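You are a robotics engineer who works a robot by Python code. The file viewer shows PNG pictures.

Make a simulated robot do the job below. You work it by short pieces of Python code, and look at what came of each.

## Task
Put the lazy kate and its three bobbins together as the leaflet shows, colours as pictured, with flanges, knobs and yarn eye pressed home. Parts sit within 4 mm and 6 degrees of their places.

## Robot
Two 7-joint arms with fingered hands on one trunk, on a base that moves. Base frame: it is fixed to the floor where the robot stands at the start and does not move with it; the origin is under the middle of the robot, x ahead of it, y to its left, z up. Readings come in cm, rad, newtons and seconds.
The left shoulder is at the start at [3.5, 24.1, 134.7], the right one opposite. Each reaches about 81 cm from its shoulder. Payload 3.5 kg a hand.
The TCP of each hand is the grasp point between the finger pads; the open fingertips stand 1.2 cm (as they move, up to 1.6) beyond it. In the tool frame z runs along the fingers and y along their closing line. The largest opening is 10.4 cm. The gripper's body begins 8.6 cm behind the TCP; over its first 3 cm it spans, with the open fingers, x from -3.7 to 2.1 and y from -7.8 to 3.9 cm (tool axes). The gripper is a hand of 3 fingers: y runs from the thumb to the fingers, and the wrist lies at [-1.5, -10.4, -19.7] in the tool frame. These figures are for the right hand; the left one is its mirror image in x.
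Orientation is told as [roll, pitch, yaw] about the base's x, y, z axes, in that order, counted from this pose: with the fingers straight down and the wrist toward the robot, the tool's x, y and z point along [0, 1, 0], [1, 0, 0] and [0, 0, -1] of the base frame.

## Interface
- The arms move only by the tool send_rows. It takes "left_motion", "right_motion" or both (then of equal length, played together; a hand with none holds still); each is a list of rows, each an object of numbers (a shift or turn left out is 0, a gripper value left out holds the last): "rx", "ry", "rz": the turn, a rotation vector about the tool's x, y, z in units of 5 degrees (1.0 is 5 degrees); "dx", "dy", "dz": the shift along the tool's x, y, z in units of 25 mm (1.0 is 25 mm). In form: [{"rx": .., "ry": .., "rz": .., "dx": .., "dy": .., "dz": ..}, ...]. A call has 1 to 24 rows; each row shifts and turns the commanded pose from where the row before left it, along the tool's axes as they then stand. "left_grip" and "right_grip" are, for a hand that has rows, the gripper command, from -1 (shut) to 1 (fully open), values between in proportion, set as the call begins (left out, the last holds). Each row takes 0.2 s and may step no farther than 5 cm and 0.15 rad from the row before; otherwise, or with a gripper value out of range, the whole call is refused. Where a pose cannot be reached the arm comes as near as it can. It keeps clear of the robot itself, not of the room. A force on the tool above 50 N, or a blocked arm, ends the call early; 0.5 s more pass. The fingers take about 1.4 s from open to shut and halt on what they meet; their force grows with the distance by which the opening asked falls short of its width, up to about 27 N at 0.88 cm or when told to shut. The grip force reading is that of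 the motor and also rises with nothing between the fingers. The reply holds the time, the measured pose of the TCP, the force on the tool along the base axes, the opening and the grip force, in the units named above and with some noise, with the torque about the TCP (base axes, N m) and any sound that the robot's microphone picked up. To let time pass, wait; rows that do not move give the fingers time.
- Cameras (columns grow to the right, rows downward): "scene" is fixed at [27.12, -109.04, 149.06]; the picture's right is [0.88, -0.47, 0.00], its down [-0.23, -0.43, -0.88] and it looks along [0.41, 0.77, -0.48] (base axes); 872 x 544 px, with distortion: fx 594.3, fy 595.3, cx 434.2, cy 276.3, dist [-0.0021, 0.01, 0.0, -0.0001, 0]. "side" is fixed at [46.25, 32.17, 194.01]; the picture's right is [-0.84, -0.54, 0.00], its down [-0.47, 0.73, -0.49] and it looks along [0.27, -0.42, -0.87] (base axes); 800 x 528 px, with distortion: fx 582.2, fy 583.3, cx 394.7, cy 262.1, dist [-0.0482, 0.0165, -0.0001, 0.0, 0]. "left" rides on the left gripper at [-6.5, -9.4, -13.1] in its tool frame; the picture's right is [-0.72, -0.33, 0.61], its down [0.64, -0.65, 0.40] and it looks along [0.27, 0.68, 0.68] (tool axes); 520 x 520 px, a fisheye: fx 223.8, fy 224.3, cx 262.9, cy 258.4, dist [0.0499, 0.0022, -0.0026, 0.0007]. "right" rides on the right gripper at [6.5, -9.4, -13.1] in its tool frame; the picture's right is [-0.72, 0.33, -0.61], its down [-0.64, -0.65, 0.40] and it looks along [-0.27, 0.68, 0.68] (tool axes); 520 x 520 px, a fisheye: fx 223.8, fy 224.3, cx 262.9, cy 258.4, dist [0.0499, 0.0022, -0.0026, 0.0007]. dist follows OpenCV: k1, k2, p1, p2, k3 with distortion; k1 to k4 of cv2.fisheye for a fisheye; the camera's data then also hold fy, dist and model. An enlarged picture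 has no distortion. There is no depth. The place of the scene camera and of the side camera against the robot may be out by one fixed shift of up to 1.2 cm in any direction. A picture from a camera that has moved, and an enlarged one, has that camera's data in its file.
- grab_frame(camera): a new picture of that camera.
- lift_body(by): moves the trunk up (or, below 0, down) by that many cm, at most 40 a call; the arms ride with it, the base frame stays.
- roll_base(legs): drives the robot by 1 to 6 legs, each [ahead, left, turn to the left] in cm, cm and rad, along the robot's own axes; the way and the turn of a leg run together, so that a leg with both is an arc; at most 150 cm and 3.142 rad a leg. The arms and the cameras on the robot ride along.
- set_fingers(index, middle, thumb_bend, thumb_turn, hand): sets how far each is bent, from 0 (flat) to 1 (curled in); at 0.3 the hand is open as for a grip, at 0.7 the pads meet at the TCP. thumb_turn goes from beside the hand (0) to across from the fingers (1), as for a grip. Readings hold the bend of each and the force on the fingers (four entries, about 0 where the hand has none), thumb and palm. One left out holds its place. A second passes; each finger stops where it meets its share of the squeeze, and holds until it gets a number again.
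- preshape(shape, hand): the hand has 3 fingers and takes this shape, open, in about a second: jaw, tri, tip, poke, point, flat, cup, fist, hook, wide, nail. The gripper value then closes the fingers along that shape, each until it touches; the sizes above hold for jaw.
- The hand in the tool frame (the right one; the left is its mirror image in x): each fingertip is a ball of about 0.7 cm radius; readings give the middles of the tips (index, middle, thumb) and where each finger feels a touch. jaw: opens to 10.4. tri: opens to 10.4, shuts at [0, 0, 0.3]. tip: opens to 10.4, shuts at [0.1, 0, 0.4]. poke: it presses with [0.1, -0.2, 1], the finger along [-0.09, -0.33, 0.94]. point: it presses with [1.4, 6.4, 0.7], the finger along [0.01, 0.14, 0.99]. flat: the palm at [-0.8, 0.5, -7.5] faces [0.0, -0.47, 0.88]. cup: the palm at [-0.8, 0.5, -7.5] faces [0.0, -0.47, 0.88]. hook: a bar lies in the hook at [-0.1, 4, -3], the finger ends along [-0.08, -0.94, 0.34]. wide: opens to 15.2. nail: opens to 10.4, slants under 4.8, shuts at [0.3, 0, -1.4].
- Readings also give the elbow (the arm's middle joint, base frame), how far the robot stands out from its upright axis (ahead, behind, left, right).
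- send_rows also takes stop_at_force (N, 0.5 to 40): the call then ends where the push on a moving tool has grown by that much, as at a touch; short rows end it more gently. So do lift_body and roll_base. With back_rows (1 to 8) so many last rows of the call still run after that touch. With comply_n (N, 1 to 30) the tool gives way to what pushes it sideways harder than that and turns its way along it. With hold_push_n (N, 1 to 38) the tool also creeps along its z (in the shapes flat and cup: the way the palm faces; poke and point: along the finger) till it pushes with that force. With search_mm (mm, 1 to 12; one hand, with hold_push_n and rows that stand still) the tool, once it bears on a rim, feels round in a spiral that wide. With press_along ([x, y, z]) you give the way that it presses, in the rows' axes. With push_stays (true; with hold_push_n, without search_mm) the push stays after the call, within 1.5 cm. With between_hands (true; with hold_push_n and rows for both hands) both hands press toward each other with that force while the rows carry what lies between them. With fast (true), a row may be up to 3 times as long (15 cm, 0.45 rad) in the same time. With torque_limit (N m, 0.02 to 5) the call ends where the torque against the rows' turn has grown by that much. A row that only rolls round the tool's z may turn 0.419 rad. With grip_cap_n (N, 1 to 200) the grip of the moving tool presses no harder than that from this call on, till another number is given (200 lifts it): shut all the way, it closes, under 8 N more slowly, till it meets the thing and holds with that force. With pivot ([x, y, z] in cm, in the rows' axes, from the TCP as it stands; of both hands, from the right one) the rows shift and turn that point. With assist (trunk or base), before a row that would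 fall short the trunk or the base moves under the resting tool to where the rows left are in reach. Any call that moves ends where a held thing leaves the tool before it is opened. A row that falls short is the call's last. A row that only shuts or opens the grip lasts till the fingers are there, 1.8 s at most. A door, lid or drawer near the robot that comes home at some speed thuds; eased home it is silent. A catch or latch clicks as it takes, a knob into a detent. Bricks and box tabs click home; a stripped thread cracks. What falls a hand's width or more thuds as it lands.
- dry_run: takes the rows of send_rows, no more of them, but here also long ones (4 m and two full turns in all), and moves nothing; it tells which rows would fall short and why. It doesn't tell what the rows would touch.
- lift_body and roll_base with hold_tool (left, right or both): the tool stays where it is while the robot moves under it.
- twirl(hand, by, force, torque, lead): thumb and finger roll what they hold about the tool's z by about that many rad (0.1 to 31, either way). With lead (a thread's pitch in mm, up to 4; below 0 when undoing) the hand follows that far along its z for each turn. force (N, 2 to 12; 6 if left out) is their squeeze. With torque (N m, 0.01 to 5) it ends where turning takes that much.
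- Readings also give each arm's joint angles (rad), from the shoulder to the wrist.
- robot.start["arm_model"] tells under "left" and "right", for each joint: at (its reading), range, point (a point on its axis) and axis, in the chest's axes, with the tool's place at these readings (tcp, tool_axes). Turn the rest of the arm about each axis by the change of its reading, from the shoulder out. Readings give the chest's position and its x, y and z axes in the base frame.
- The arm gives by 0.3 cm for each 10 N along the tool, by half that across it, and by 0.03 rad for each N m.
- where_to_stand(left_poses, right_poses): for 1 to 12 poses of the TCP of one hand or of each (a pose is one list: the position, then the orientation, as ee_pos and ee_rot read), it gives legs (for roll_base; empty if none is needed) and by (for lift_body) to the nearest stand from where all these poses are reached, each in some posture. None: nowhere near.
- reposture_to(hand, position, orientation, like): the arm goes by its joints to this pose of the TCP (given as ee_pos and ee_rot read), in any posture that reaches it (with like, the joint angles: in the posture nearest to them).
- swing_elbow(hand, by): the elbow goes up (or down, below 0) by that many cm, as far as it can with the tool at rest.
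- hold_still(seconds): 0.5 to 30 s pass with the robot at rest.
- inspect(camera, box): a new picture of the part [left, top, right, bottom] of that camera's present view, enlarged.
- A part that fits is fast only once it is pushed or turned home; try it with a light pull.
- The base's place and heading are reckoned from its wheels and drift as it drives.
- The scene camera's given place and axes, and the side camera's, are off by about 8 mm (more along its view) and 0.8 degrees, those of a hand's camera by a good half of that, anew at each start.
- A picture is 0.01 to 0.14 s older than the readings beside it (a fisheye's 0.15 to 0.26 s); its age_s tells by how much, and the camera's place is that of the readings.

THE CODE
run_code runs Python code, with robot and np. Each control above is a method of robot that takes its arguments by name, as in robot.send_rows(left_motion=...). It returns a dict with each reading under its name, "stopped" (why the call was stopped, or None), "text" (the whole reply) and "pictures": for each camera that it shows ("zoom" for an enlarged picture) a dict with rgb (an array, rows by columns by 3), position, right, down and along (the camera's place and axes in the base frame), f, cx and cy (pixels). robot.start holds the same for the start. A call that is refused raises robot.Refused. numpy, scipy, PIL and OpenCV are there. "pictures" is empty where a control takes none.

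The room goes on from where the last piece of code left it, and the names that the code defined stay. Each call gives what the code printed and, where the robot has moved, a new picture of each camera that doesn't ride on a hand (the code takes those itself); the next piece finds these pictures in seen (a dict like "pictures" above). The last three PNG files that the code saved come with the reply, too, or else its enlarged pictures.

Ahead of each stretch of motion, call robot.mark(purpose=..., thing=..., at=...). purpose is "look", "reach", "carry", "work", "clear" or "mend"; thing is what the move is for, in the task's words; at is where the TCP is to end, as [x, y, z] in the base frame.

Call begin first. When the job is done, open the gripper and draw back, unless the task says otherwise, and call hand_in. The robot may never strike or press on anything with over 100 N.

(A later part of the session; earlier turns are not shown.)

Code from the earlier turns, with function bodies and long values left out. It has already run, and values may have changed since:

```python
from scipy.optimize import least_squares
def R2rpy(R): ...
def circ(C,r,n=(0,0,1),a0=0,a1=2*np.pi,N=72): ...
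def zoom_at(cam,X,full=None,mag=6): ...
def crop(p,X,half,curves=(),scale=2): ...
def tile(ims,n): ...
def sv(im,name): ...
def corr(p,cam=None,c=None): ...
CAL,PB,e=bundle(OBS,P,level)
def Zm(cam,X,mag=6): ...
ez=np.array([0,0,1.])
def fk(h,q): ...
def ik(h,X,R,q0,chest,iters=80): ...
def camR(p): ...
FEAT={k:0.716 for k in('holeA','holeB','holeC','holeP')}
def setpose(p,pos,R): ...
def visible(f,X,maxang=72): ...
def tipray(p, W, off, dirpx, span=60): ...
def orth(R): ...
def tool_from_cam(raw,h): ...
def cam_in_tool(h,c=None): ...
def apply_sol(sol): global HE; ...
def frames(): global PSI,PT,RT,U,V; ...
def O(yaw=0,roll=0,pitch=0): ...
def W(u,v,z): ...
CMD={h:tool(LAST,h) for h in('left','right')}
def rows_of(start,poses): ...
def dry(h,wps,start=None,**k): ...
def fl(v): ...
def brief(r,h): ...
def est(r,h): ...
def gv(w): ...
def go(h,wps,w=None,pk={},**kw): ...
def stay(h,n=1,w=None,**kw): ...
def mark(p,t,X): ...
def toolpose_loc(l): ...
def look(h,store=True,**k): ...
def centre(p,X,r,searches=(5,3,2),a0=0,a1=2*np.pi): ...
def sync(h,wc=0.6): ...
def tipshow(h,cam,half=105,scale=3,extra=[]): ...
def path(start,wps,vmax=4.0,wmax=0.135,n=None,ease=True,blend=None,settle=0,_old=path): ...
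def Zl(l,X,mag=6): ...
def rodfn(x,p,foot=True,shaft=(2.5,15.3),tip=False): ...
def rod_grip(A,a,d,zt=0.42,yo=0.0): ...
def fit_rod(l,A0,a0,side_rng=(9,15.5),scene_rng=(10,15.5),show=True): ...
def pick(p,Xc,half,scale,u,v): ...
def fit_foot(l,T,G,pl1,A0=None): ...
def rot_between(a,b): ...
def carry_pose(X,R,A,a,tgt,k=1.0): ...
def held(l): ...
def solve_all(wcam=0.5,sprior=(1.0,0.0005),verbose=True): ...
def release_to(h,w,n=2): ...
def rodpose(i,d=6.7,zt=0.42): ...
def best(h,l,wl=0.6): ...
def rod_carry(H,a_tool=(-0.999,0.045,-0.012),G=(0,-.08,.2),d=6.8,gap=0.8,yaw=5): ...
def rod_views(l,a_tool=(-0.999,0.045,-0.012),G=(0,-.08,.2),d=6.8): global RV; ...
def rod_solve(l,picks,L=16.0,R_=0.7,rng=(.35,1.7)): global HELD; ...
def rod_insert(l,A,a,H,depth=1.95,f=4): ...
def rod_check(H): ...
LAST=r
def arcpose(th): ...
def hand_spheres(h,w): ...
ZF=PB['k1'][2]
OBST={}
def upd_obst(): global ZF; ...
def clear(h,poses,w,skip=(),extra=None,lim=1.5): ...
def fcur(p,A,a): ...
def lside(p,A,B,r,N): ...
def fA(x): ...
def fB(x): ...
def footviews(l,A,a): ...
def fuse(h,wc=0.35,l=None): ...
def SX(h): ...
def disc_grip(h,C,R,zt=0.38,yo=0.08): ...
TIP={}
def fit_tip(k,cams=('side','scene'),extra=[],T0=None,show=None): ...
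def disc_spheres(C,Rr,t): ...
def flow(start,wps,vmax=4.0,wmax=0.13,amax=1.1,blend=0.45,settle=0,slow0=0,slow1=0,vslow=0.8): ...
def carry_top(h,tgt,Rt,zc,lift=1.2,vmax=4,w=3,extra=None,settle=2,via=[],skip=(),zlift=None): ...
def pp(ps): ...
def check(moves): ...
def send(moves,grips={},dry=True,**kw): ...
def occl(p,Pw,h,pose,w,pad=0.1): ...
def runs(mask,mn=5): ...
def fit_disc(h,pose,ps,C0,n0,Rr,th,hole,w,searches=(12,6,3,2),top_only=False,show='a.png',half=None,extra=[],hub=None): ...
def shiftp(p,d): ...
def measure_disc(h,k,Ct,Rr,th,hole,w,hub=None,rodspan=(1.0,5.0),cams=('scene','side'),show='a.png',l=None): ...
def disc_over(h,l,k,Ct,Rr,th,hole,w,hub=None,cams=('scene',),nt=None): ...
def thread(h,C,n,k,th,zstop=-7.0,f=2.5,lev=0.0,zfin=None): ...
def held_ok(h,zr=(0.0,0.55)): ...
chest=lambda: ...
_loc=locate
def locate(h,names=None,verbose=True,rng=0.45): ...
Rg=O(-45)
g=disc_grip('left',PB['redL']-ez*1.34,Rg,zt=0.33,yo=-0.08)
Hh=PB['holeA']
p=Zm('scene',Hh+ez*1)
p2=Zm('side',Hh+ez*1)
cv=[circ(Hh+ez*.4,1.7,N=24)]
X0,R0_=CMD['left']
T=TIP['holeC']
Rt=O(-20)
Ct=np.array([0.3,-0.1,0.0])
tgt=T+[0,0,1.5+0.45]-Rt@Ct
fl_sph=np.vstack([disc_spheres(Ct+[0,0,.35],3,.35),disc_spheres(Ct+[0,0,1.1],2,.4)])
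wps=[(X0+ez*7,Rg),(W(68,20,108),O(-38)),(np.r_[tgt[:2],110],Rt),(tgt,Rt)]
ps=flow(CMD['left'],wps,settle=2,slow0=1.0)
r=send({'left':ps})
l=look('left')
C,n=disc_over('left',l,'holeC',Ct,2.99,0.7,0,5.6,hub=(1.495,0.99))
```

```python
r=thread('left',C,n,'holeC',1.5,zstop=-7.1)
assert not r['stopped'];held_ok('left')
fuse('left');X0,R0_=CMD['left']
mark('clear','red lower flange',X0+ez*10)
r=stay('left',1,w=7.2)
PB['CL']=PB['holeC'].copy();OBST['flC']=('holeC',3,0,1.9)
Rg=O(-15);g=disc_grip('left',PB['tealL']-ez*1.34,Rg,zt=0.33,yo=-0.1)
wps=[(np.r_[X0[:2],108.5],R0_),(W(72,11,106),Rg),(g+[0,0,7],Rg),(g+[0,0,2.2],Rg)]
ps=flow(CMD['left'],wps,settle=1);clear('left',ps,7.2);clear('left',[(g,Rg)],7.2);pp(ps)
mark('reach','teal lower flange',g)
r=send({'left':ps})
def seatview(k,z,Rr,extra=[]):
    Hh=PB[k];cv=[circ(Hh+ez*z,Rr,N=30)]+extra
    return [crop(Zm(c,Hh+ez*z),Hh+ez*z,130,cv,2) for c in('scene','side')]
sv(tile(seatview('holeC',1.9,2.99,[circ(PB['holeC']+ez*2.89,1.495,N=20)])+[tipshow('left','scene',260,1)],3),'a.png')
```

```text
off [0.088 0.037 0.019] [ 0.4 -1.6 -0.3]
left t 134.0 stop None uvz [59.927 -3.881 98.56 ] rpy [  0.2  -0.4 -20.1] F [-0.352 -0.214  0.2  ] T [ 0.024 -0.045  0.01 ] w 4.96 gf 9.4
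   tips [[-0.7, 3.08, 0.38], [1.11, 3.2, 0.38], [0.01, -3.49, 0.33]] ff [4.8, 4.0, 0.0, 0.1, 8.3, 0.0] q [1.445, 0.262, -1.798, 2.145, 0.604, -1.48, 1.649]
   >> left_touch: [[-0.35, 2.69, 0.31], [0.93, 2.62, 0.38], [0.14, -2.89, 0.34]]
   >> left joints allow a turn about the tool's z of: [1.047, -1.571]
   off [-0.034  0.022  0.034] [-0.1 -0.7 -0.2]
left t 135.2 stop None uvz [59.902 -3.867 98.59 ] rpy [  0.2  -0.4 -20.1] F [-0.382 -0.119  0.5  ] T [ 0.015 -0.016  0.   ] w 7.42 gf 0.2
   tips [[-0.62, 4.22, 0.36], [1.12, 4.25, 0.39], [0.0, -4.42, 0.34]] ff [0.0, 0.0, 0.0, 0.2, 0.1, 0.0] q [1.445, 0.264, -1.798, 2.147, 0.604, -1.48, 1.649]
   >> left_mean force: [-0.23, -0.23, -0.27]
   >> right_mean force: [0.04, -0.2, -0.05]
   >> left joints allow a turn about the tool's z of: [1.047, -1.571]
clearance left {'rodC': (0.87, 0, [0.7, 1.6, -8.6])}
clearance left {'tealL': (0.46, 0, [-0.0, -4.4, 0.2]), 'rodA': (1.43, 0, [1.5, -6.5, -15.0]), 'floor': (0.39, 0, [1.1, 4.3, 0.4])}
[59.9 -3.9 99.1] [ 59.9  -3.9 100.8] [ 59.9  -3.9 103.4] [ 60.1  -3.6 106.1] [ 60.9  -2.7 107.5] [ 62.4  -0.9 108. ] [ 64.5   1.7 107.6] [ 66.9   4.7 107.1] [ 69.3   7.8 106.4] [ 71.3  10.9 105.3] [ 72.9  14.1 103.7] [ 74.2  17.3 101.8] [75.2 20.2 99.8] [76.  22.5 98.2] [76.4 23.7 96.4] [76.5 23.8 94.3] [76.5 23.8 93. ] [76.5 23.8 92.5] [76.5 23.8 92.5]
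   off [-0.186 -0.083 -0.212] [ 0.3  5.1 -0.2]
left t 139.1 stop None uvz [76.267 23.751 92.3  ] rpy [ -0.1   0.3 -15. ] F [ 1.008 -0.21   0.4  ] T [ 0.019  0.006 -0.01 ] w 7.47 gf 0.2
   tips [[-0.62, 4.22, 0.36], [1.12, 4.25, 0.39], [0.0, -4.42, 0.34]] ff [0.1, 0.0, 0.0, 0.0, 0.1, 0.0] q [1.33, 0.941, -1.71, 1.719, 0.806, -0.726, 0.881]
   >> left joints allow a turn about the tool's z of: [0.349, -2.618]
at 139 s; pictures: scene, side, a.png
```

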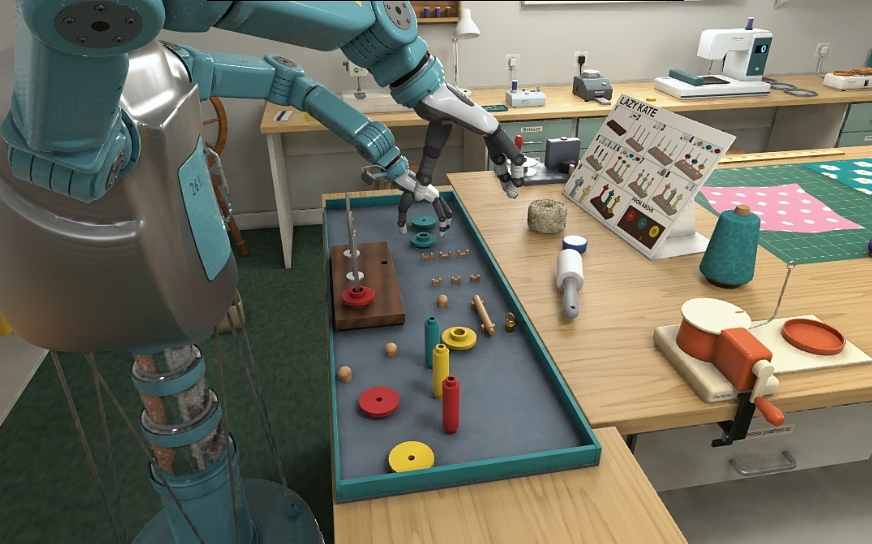

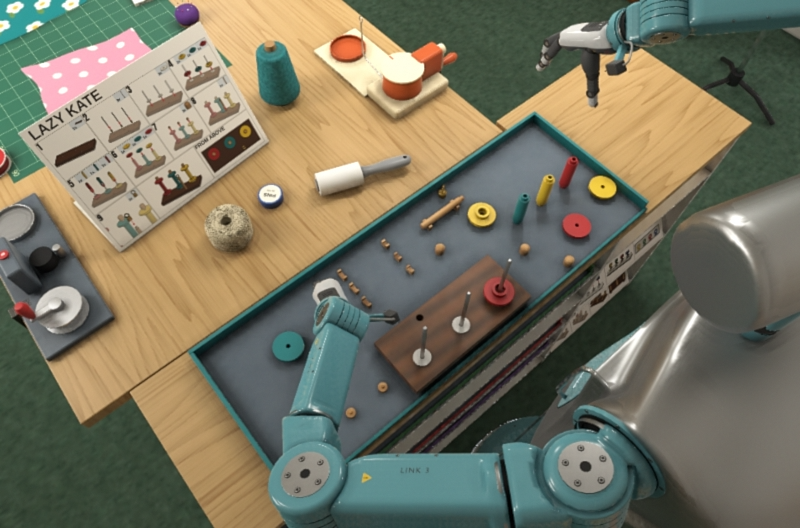

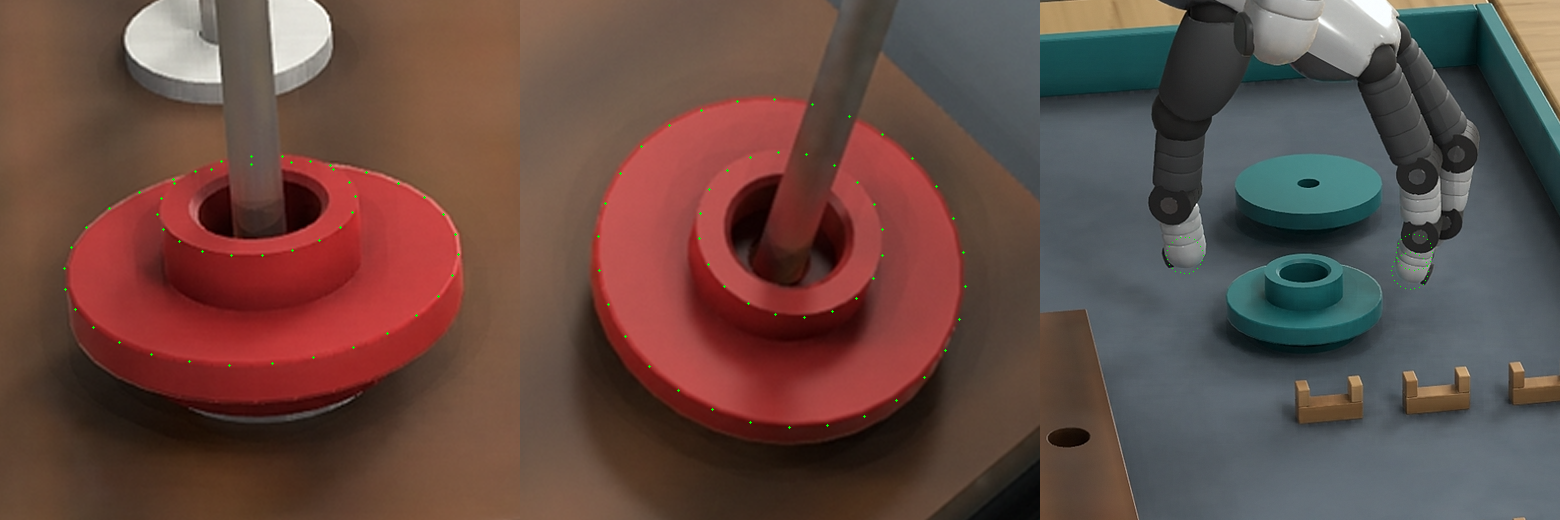

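```python
fuse('left');print(RT.T@CMD['left'][0])
r=go('left',[(g,Rg)],pk=dict(vmax=1.5))
r=stay('left',1,w=0,grip_cap_n=9);held_ok('left')
for k in('tealL','tealLhub'): OBST.pop(k)
fuse('left');X0,R0_=CMD['left'];T=TIP['holeB'];Rt=O(-15)
Ct=np.array([0.38,-0.14,0.04]);tgt=T+[0,0,1.5+0.5]-Rt@Ct
wps=[(X0+ez*8,Rg),(W(69,13,109),Rt),(np.r_[tgt[:2],109.8],Rt),(tgt,Rt)]
ps=flow(CMD['left'],wps,settle=2,slow0=1.0);clear('left',ps,6,extra=fl_sph);pp(ps)
mark('carry','teal lower flange',tgt-ez*9)
r=send({'left':ps})
l=look('left')
C,n=disc_over('left',l,'holeB',Ct,2.99,0.7,0,5.6,hub=(1.495,0.99))
```

```text
[76.356 23.797 92.381]
   off [-0.031  0.091  0.068] [-0.2  3.2 -0.2]
left t 140.2 stop None uvz [76.423 23.925 90.38 ] rpy [ -0.1   0.2 -15. ] F [ 0.208 -0.668  0.   ] T [-0.02  -0.038 -0.01 ] w 7.47 gf 0.0
   tips [[-0.62, 4.22, 0.36], [1.12, 4.25, 0.39], [0.0, -4.42, 0.34]] ff [0.0, 0.0, 0.0, 0.0, 0.0, 0.0] q [1.307, 0.918, -1.742, 1.676, 0.764, -0.677, 0.915]
   >> left joints allow a turn about the tool's z of: [0.175, -2.618]
   off [-0.012  0.097  0.068] [-0.2  3.2 -0.2]
left t 141.7 stop None uvz [76.442 23.931 90.38 ] rpy [ -0.1   0.2 -15. ] F [-0.191 -0.059  0.8  ] T [-0.001 -0.032  0.01 ] w 5.54 gf 7.8
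   tips [[-0.58, 2.87, 0.37], [1.06, 3.05, 0.38], [0.02, -4.19, 0.27]] ff [0.7, 0.1, 0.0, 0.0, 0.8, 0.1] q [1.307, 0.918, -1.742, 1.674, 0.766, -0.677, 0.913]
   >> left_mean force: [0.01, 0.01, 0.25]
   >> left_touch: [[-0.48, 2.33, 0.41], -, [-0.14, -3.45, 0.29]]
   >> right_mean force: [0.01, 0.06, -0.13]
   >> left joints allow a turn about the tool's z of: [0.175, -2.618]
Traceback (most recent call last):
  File "code82", line 4, in <module>
    r=stay('left',1,w=0,grip_cap_n=9);held_ok('left')
                                      ~~~~~~~^^^^^^^^
  File "code75", line 6, in held_ok
    if not ok: raise RuntimeError('grip doubtful: %s'%t)
               ^^^^^^^^^^^^^^^^^^^^^^^^^^^^^^^^^^^^^^^^^
RuntimeError: grip doubtful: [[-0.48, 2.33, 0.41], None, [-0.14, -3.45, 0.29]]
at 142 s; pictures: scene, side
```

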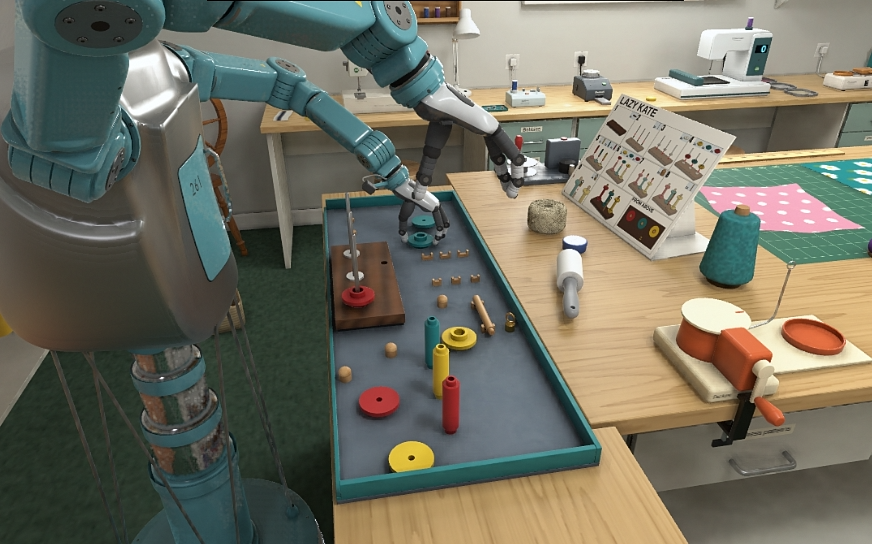

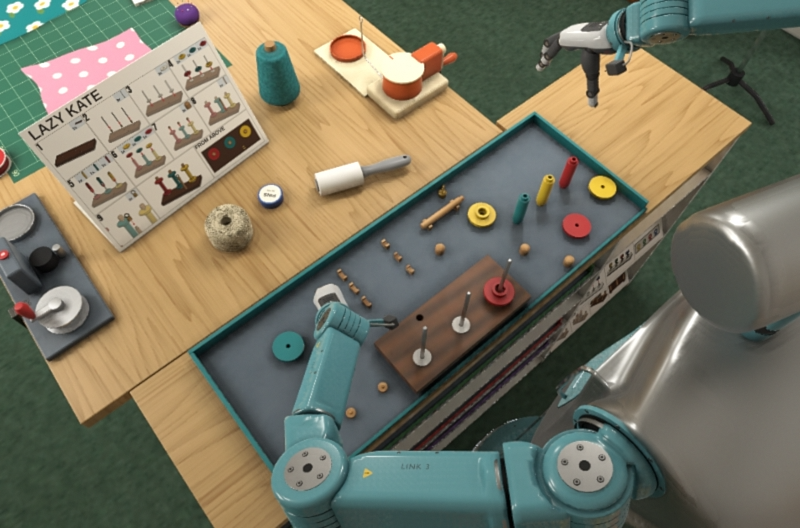

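```python
r=stay('left',2)
sv(tile([tipshow('left','scene',150,2),tipshow('left','left',250,1.2)],2),'a.png')
```

```text
off [-0.015  0.106  0.058] [-0.2  3.2 -0.2]
left t 142.2 stop None uvz [76.439 23.94  90.37 ] rpy [ -0.1   0.2 -15. ] F [-0.948  0.019 -0.4  ] T [ 0.026  0.018 -0.03 ] w 5.04 gf 9.5
   tips [[-0.61, 2.75, 0.33], [1.12, 2.9, 0.35], [-0.07, -3.9, 0.27]] ff [6.0, 3.3, 0.0, 0.0, 9.2, 0.1] q [1.306, 0.918, -1.742, 1.674, 0.766, -0.677, 0.913]
   >> left_mean force: [0.15, 0.05, 0.13]
   >> left_touch: [[-0.6, 2.25, 0.34], [0.82, 2.42, 0.43], [-0.13, -3.4, 0.31]]
   >> right_mean force: [0.1, -0.36, -0.06]
   >> left joints allow a turn about the tool's z of: [0.175, -2.618]
at 142 s; pictures: scene, side, a.png
```

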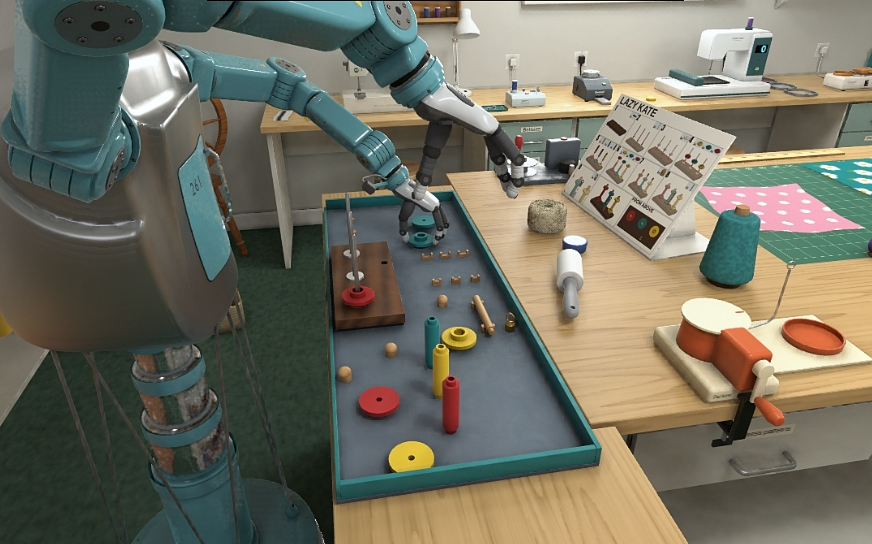

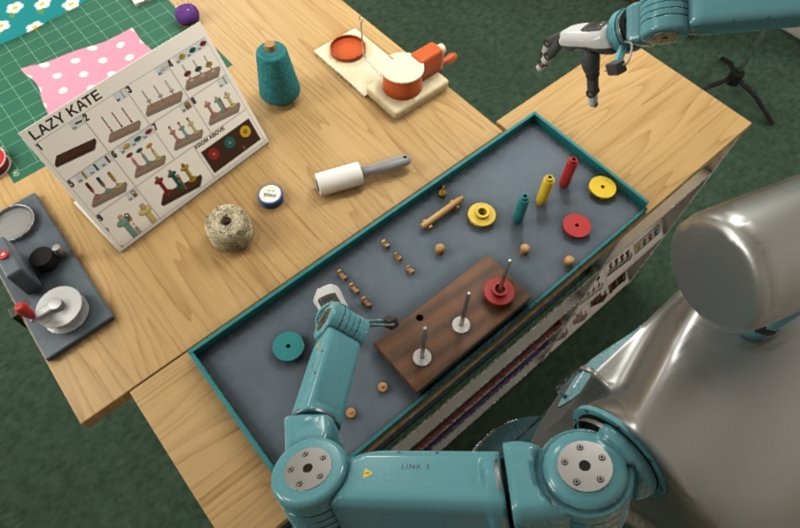

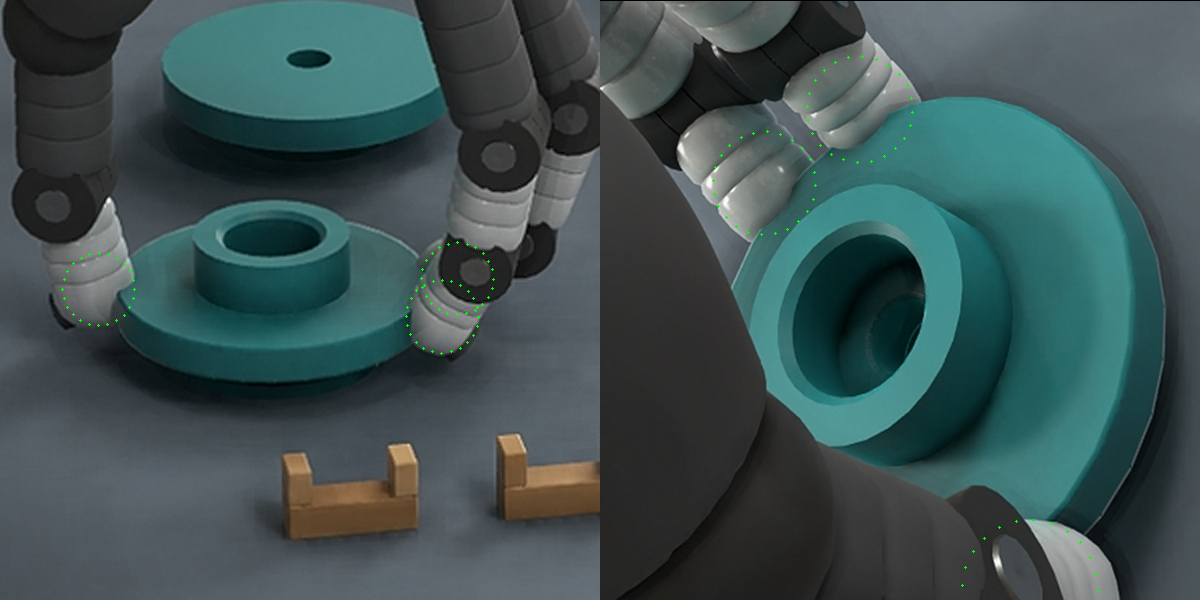

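```python
def handview(h,X,mag,pose=None):
    Xt,Rt_=pose or CMD[h];cp,cr=cam_in_tool(h)
    f=setpose(corr(robot.grab_frame(camera=h)['pictures'][h],h),Xt+Rt_@cp,Rt_@cr)
    return setpose(corr(zoom_at(h,X,f,mag),h),f['position'],camR(f))
def touch_centre(h,Rr):
    t=np.array(LAST[h+'_touch']);s=least_squares(lambda c:np.linalg.norm(t[:,:2]-c,axis=1)-Rr,[0,0]);return s.x
for k in('tealL','tealLhub'): OBST.pop(k)
X0,R0_=fuse('left');c=touch_centre('left',2.87);print(c)
C0_=X0+R0_@np.array([c[0],c[1],0.04])
C,n=fit_disc('left',(X0,R0_),[handview('left',C0_,4.2),Zm('scene',C0_)],C0_,ez,2.99,0.7,0,5.6,hub=(1.495,0.99),searches=(20,10,5,3),show='b.png')
Ct=R0_.T@(C-X0);assert np.linalg.norm(Ct[:2]-c)<0.5
T=TIP['holeB'];Rt=O(-15);tgt=T+[0,0,1.5+0.5]-Rt@Ct
wps=[(X0+ez*8,Rg),(W(69,13,109),Rt),(np.r_[tgt[:2],109.8],Rt),(tgt,Rt)]
ps=flow(CMD['left'],wps,settle=2,slow0=1.0);clear('left',ps,6,extra=fl_sph);pp(ps)
mark('carry','teal lower flange',tgt-ez*9)
r=send({'left':ps})
l=look('left')
C,n=disc_over('left',l,'holeB',Ct,2.99,0.7,0,5.6,hub=(1.495,0.99))
```

```text
[ 0.301 -0.48 ]
disc top [75.861 24.079 90.385] normal [0.004 0.002 1.   ] (0.32, 251, 0.74) in tool [ 0.033 -0.561 -0.047] [ 0.002  0.001 -1.   ]
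clearance left {'rodB': (0.46, 15, [0.3, -0.1, 1.1]), 'floor': (0.31, 0, [0.8, 1.4, 1.1])}
[76.4 23.9 90.8] [76.4 23.9 91.7] [76.4 23.9 93.3] [76.3 23.8 95.9] [75.8 23.  98.7] [ 74.5  21.1 101. ] [ 72.9  18.7 103.4] [ 71.2  16.3 105.8] [ 69.3  13.8 107.8] [ 66.8  11.4 109.1] [ 64.3   9.4 109.4] [ 62.3   7.9 109.6] [ 61.    6.9 109.7] [ 60.4   6.4 109.2] [ 60.4   6.4 108.1] [ 60.4   6.4 107.6] [ 60.4   6.4 107.6] [ 60.4   6.4 107.6]
   off [ 0.078 -0.057 -0.158] [-0.4  2.2 -0.2]
left t 145.9 stop None uvz [ 60.432   6.332 107.47 ] rpy [ -0.1   0.1 -15. ] F [-0.83  -0.363 -0.7  ] T [ 0.003 -0.01   0.   ] w 4.93 gf 9.1
   tips [[-0.61, 2.75, 0.33], [1.12, 2.9, 0.35], [-0.07, -3.9, 0.27]] ff [5.7, 3.7, 0.0, 0.0, 9.0, 0.1] q [1.637, 0.632, -1.628, 2.436, 0.876, -1.527, 1.574]
   >> left_mean force: [-0.12, 0.08, -0.31]
   >> left_touch: [[-0.5, 2.34, 0.43], [0.9, 2.41, 0.36], [-0.12, -3.38, 0.33]]
   >> right_mean force: [-0.05, 0.29, 0.13]
   >> left joints allow a turn about the tool's z of: [4.363, -1.396]
left located ['redU', 'yelU', 'tealU', 'redC', 'yelC', 'tealC'] [0.01  0.011 0.002 0.024 0.012 0.007] shift [-0.068  0.058 -0.064] rot [ 0.003 -0.001  0.001]
 cam-based TCP [ 60.367   6.312 107.526]  minus reading [-0.065 -0.02   0.056] [-1.1 -0.7 -0.1]  minus given [-0.042  0.006 -0.038] [-0.5 -2.4 -2. ]  minus CMD [ 0.013 -0.077 -0.102] [-1.5  1.5 -0.3]
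disc top [ 59.867   6.493 107.493] normal [0.004 0.005 1.   ] (0.2, 219, 0.85) in tool [ 0.046 -0.53   0.033] [ 0.004  0.001 -1.   ]
top-tip [ 0.047 -0.073  1.818]
at 146 s; pictures: scene, side, b.png, a.png
```

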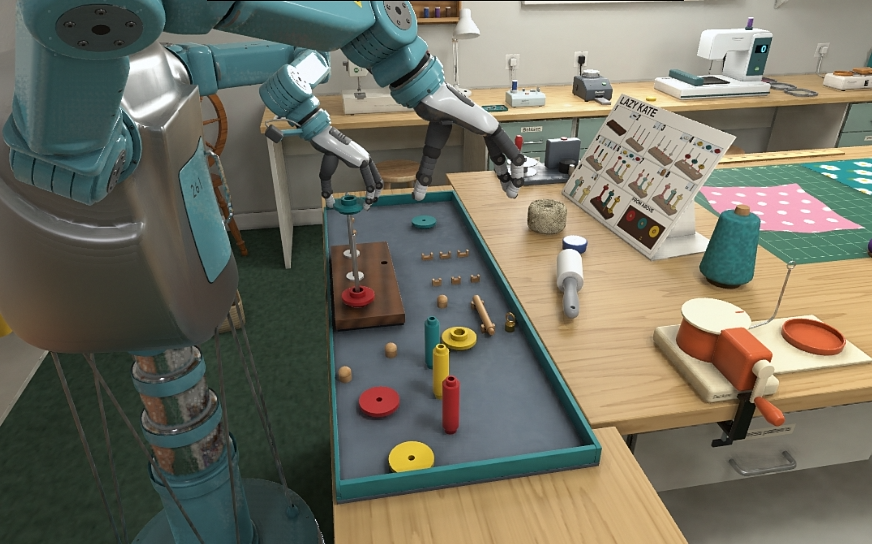

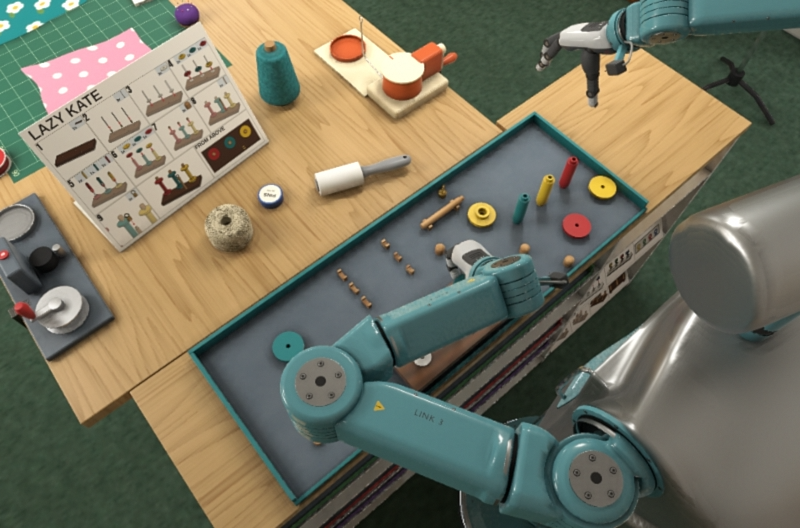

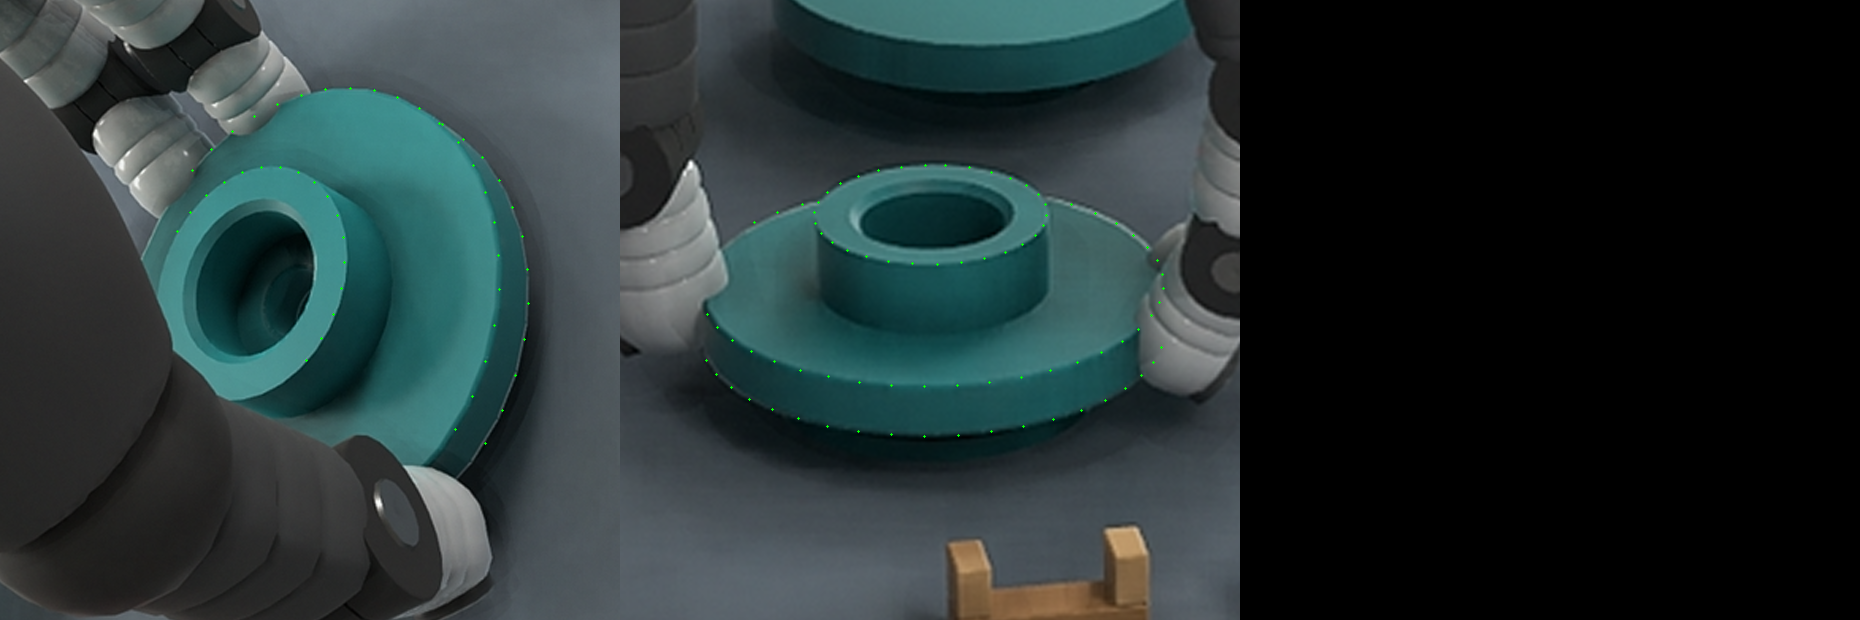

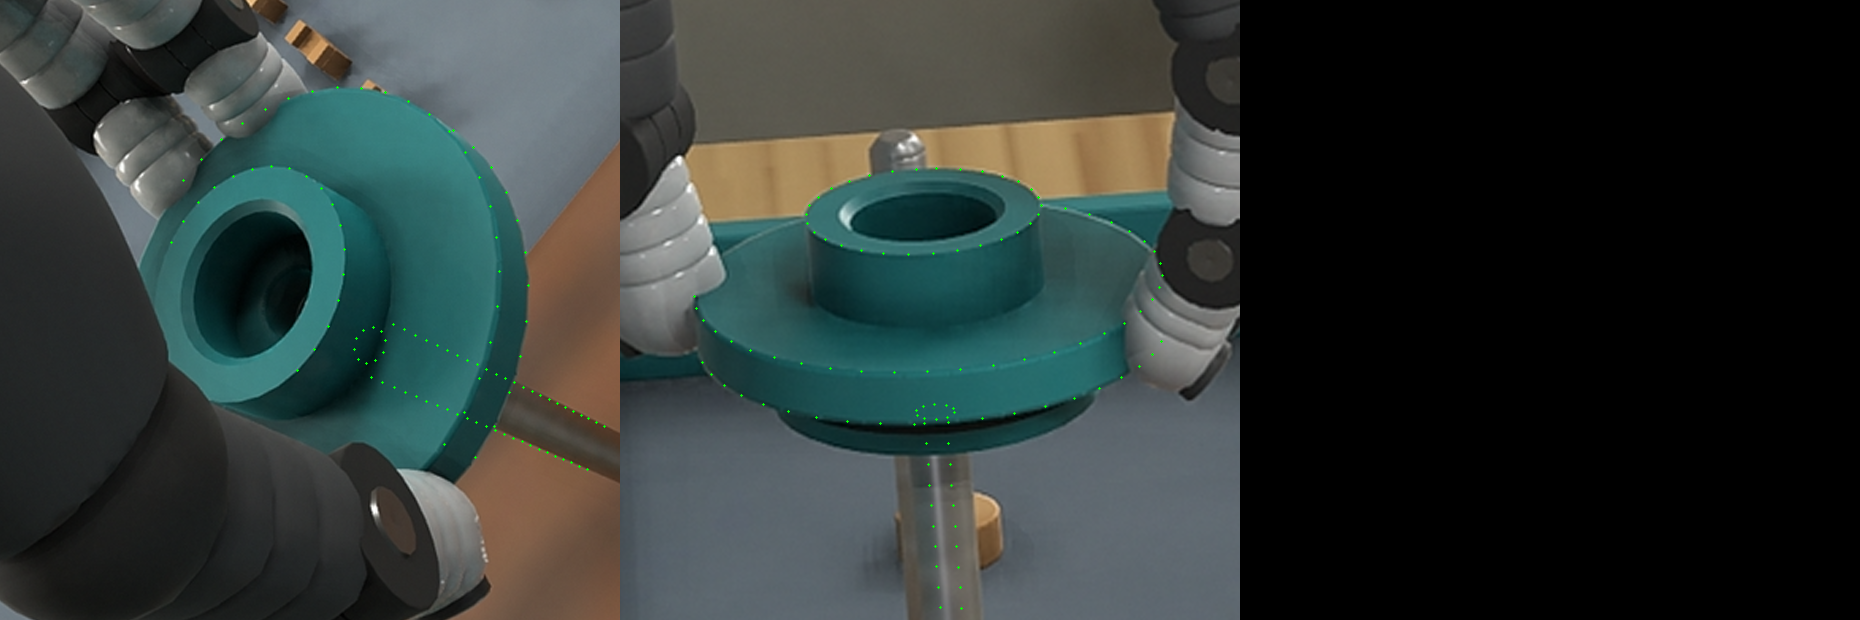

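```python
r=thread('left',C,n,'holeB',1.5,zstop=-7.2)
assert not r['stopped'];held_ok('left')
fuse('left');X0,R0_=CMD['left']
mark('clear','teal lower flange',X0+ez*10)
r=stay('left',1,w=7.2)
OBST['flB']=('holeB',3,0,1.9)
for i,s in enumerate(np.linspace(0,1,13)):
    PB['po%d'%i]=PB['postA']*(1-s)+PB['postB']*s;OBST['po%d'%i]=('po%d'%i,0.7,-1.4,0.7)
for i,v_ in enumerate((-5.0,-13.2)):
    for j,u_ in enumerate((81.4,83.0)): PB['cr%d%d'%(i,j)]=W(u_,v_,ZF);OBST['cr%d%d'%(i,j)]=('cr%d%d'%(i,j),0.5,0,1.6)
gL=disc_grip('left',PB['tealU']-ez*0.35,O(-15),zt=0.33,yo=-0.1)
pL=flow(CMD['left'],[(np.r_[X0[:2],108.5],R0_),(W(70,20,107),O(-15)),(gL+[0,0,8],O(-15)),(gL+[0,0,2.2],O(-15))]);clear('left',pL,7.2)
fuse('right');Rg=O(70);g=disc_grip('right',PB['yelL']-ez*1.34,Rg,zt=0.33,yo=-0.1)
pR=flow(CMD['right'],[(g+[0,0,14],O(62)),(g+[0,0,7],Rg),(g+[0,0,2.2],Rg)],settle=2);clear('right',pR+[(g,Rg)],7.2);pp(pR)
print(check({'left':pL,'right':pR}))
for yaw in(20,45,70):
    print(yaw,[ik('right',np.r_[TIP['holeA'][:2],z],O(yaw),LAST['right_joint angles'],chest())[:3] for z in(117,99)])
```

```text
off [-0.096 -0.036 -0.045] [1.1 0.7 0.1]
left t 150.7 stop None uvz [60.255  6.329 98.43 ] rpy [ -0.1   0.1 -15. ] F [-0.185  0.257 -0.2  ] T [0.01  0.003 0.   ] w 5.12 gf 9.3
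   tips [[-0.61, 2.75, 0.33], [1.12, 2.9, 0.35], [-0.07, -3.9, 0.27]] ff [5.6, 3.5, 0.0, 0.0, 8.7, 0.0] q [1.429, 0.623, -1.803, 2.36, 0.545, -1.445, 1.607]
   >> left_touch: [[-0.48, 2.29, 0.37], [0.9, 2.31, 0.37], [-0.09, -3.37, 0.37]]
   >> left joints allow a turn about the tool's z of: [1.047, -1.396]
   off [-0.035 -0.074 -0.045] [ 0.2  0.4 -0.4]
left t 152.1 stop None uvz [60.252  6.339 98.46 ] rpy [ -0.1   0.1 -15. ] F [ 0.524 -0.675  0.2  ] T [-0.009  0.029  0.   ] w 7.49 gf 0.0
   tips [[-0.54, 4.31, 0.47], [1.13, 4.25, 0.36], [-0.03, -4.47, 0.36]] ff [0.0, 0.1, 0.1, 0.0, 0.0, 0.1] q [1.429, 0.623, -1.803, 2.361, 0.546, -1.445, 1.607]
   >> left_mean force: [-0.1, 0.02, 0.19]
   >> right_mean force: [-0.07, 0.2, 0.2]
   >> left joints allow a turn about the tool's z of: [1.047, -1.396]
clearance left {'rodB': (1.0, 0, [0.7, 1.0, -9.0])}
clearance right {'yelL': (0.46, 18, [0.0, -4.4, 0.2]), 'floor': (0.33, 18, [-1.1, 4.3, 0.4])}
[ 74.  -27.8 121.7] [ 74.1 -27.2 120.8] [ 74.3 -26.1 119.4] [ 74.5 -24.7 117.4] [ 74.8 -23.2 115.3] [ 75.  -21.6 113.2] [ 75.3 -20.1 111.1] [ 75.5 -18.6 109.1] [ 75.8 -17.1 107. ] [ 76.  -15.8 105.1] [ 76.1 -15.2 102.6] [ 76.1 -15.1  99.4] [ 76.1 -15.1  96.4] [ 76.1 -15.1  94.2] [ 76.1 -15.1  92.9] [ 76.1 -15.1  92.5] [ 76.1 -15.1  92.5] [ 76.1 -15.1  92.5]
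DRY: right hand would fall short: row 12, 13, 14, 15 (row 12: joint 1, 2 at its end (1 is at the shoulder); short by 2.9 cm and 0.07 rad; another posture of the arm reaches the last pose; with assist the robot looks for a place from which the rows are in reach)
left fingertips at the last pose, as now bent (base frame): [[88.2, 6.4, 92.2], [89.1, 7.9, 92.2], [81.1, 11.6, 92.3]]
right fingertips at the last pose, as now bent (base frame): [[71.3, -32.1, 92.2], [72.7, -33.1, 92.1], [64.7, -41.8, 92.3]]
False
20 [(array([-1.016,  2.566,  1.464,  2.049,  1.282, -1.368,  1.908]), np.float64(48.17334237996651), 0.0), (array([-1.152,  2.566,  1.203,  2.204,  0.808, -1.491,  2.25 ]), np.float64(60.72155777714673), 0.0)]
45 [(array([-1.06 ,  2.566,  1.455,  2.005,  1.266, -1.081,  1.393]), np.float64(41.098307953120965), 0.0), (array([-1.152,  2.566,  1.171,  2.131,  0.703, -1.099,  1.756]), np.float64(51.91107157346262), 0.0)]
70 [(array([-1.103,  2.566,  1.44 ,  1.895,  1.492, -0.822,  0.738]), np.float64(36.89309412522994), 0.0), (array([-1.152,  2.566,  1.139,  2.   ,  0.827, -0.677,  1.198]), np.float64(46.49463005759114), 0.0)]
at 152 s; pictures: scene, side
```

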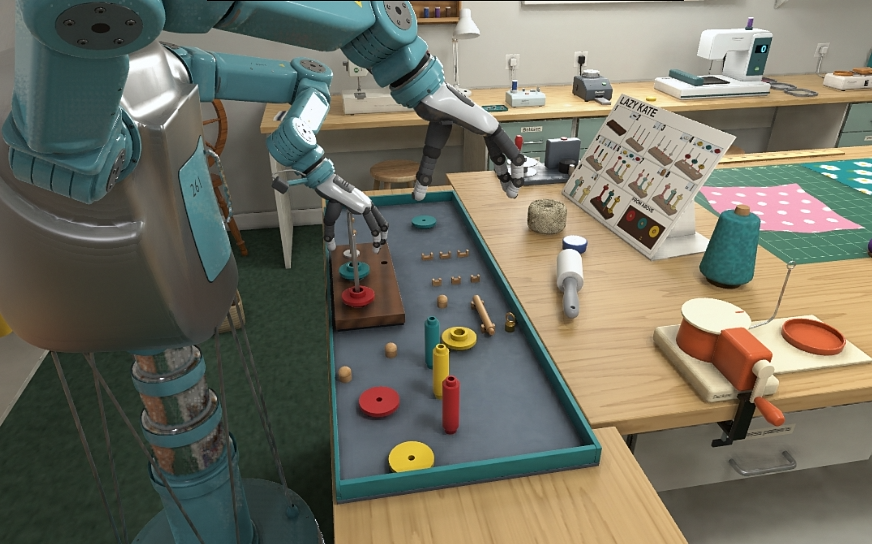

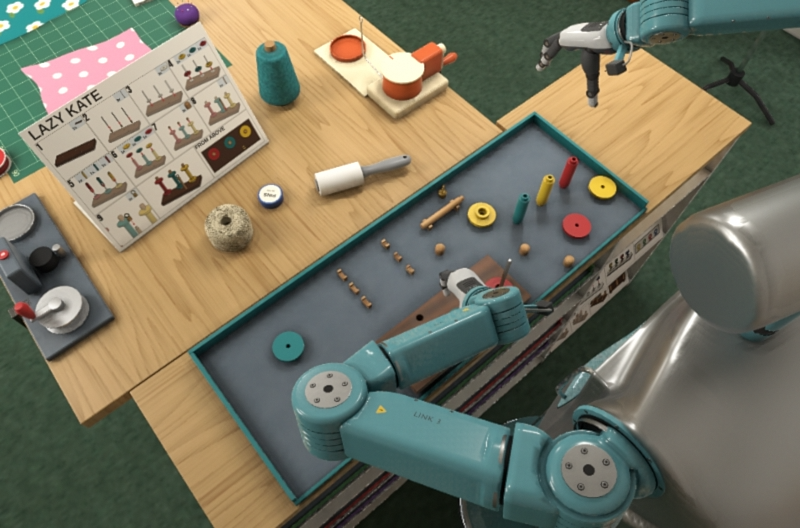

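```python
mark('reach','teal upper flange',gL)
r=send({'left':pL})
q0=np.array(LAST['right_joint angles']);ch=chest()
def fkw(h,q,ch):
    x,R,pts,ax=fk(h,q);return ch[0]+ch[1]@x,ch[1]@R,ch[0]+pts@ch[1].T
for z in(112,106,100):
  for seed in([0.9,0.6,-1.3,1.7,1.2,-0.7,0.2],[1.3,1.0,-1.6,1.7,1.9,-0.6,-0.5]):
    q1,e,m,el=ik('right',np.r_[g[:2],z],Rg,seed,ch)
    tr=[fkw('right',q0+(q1-q0)*s,ch) for s in np.linspace(0,1,9)]
    print(z,q1.round(2),round(e,2),RT.T@el,' '.join(str((RT.T@t[0]).round(0)) for t in tr))
```

```text
off [-0.029  0.18  -0.028] [-0.4  2.2 -0.2]
left t 156.1 stop None uvz [78.257 34.174 92.52 ] rpy [ -0.1   0.1 -15. ] F [ 0.293  0.405 -0.3  ] T [0.019 0.006 0.02 ] w 7.45 gf 0.0
   tips [[-0.54, 4.31, 0.47], [1.13, 4.25, 0.36], [-0.01, -4.36, 0.33]] ff [0.0, 0.0, 0.1, 0.0, 0.0, 0.1] q [1.372, 1.059, -1.747, 1.506, 1.194, -0.536, 0.408]
   >> left joints allow a turn about the tool's z of: [0.0, -2.443]
112 [ 1.42  0.68 -1.15  1.53  1.66 -1.26 -0.44] 0.0 [ 52.915 -42.516 124.716] [ 74. -28. 122.] [ 73. -40. 124.] [ 70. -47. 123.] [ 69. -50. 118.] [ 70. -47. 114.] [ 72. -41. 110.] [ 74. -33. 109.] [ 76. -23. 110.] [ 76. -15. 112.]
112 [ 1.44  0.68 -1.17  1.53  1.67 -1.25 -0.44] 0.0 [ 52.901 -42.59  124.942] [ 74. -28. 122.] [ 73. -40. 124.] [ 70. -47. 123.] [ 69. -50. 118.] [ 70. -47. 114.] [ 72. -41. 110.] [ 74. -33. 109.] [ 76. -23. 110.] [ 76. -15. 112.]
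106 [ 1.28  0.67 -1.13  1.53  1.57 -1.19 -0.49] 0.0 [ 52.143 -42.384 121.2  ] [ 74. -28. 122.] [ 73. -40. 124.] [ 71. -47. 122.] [ 69. -50. 117.] [ 69. -48. 111.] [ 71. -42. 107.] [ 74. -34. 105.] [ 75. -24. 105.] [ 76. -15. 106.]
106 [ 1.3   0.68 -1.15  1.53  1.58 -1.17 -0.49] 0.0 [ 52.167 -42.504 121.547] [ 74. -28. 122.] [ 73. -40. 124.] [ 71. -47. 122.] [ 69. -50. 117.] [ 69. -48. 111.] [ 71. -42. 107.] [ 74. -33. 105.] [ 75. -24. 105.] [ 76. -15. 106.]
100 [ 1.14  0.65 -1.1   1.48  1.49 -1.12 -0.56] 0.0 [ 51.264 -41.714 117.832] [ 74. -28. 122.] [ 73. -40. 123.] [ 71. -48. 121.] [ 69. -51. 115.] [ 69. -49. 109.] [ 71. -44. 103.] [ 73. -35. 100.] [ 75. -25.  99.] [ 76. -15. 100.]
100 [ 1.16  0.65 -1.13  1.48  1.51 -1.1  -0.56] 0.0 [ 51.352 -41.88  118.269] [ 74. -28. 122.] [ 73. -40. 123.] [ 71. -48. 121.] [ 69. -51. 115.] [ 69. -49. 109.] [ 71. -43. 103.] [ 73. -35. 100.] [ 75. -25.  99.] [ 76. -15. 100.]
at 156 s; pictures: scene, side
```

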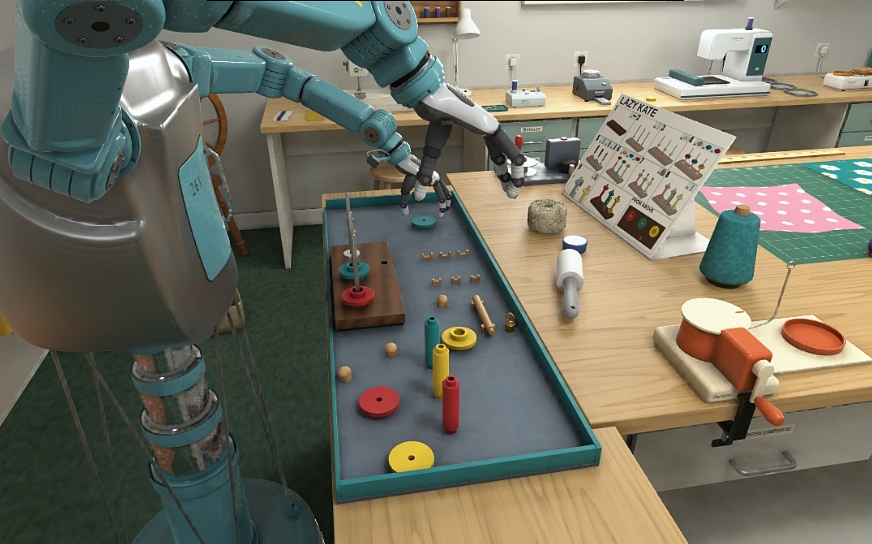

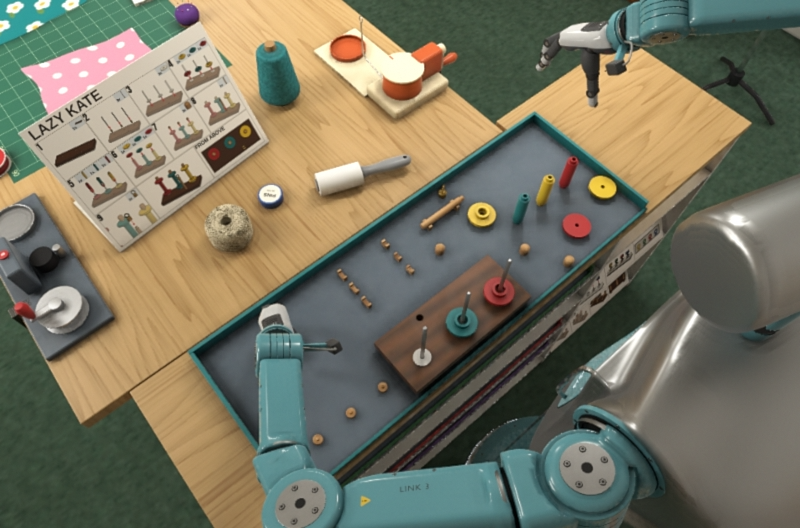

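```python
q1,e,m,el=ik('right',np.r_[g[:2],110],Rg,[1.3,1.0,-1.6,1.7,1.9,-0.6,-0.5],ch)
mark('reach','yellow lower flange',g)
try:
    r=robot.reposture_to(hand='right',position=fl(np.r_[g[:2],110]),orientation=[float(v) for v in R2rpy(Rg)],like=[float(v) for v in q1])
    LAST=r;brief(r,'right');CMD['right']=(np.r_[g[:2],110],Rg)
except robot.Refused as ex: print('refused',ex)
```

```text
right t 159.9 stop None uvz [ 76.076 -15.137 109.99 ] rpy [-0.1  0.  70.2] F [-0.261  1.175  0.1  ] T [ 0.006 -0.019 -0.01 ] w 10.33 gf 0.1
   tips [[0.66, 5.85, 0.32], [-1.12, 5.92, 0.45], [-0.08, -5.95, 0.18]] ff [0.0, 0.0, 0.0, 0.0, 0.1, 0.0] q [1.388, 0.686, -1.154, 1.536, 1.637, -1.229, -0.461]
at 160 s; pictures: scene, side
```

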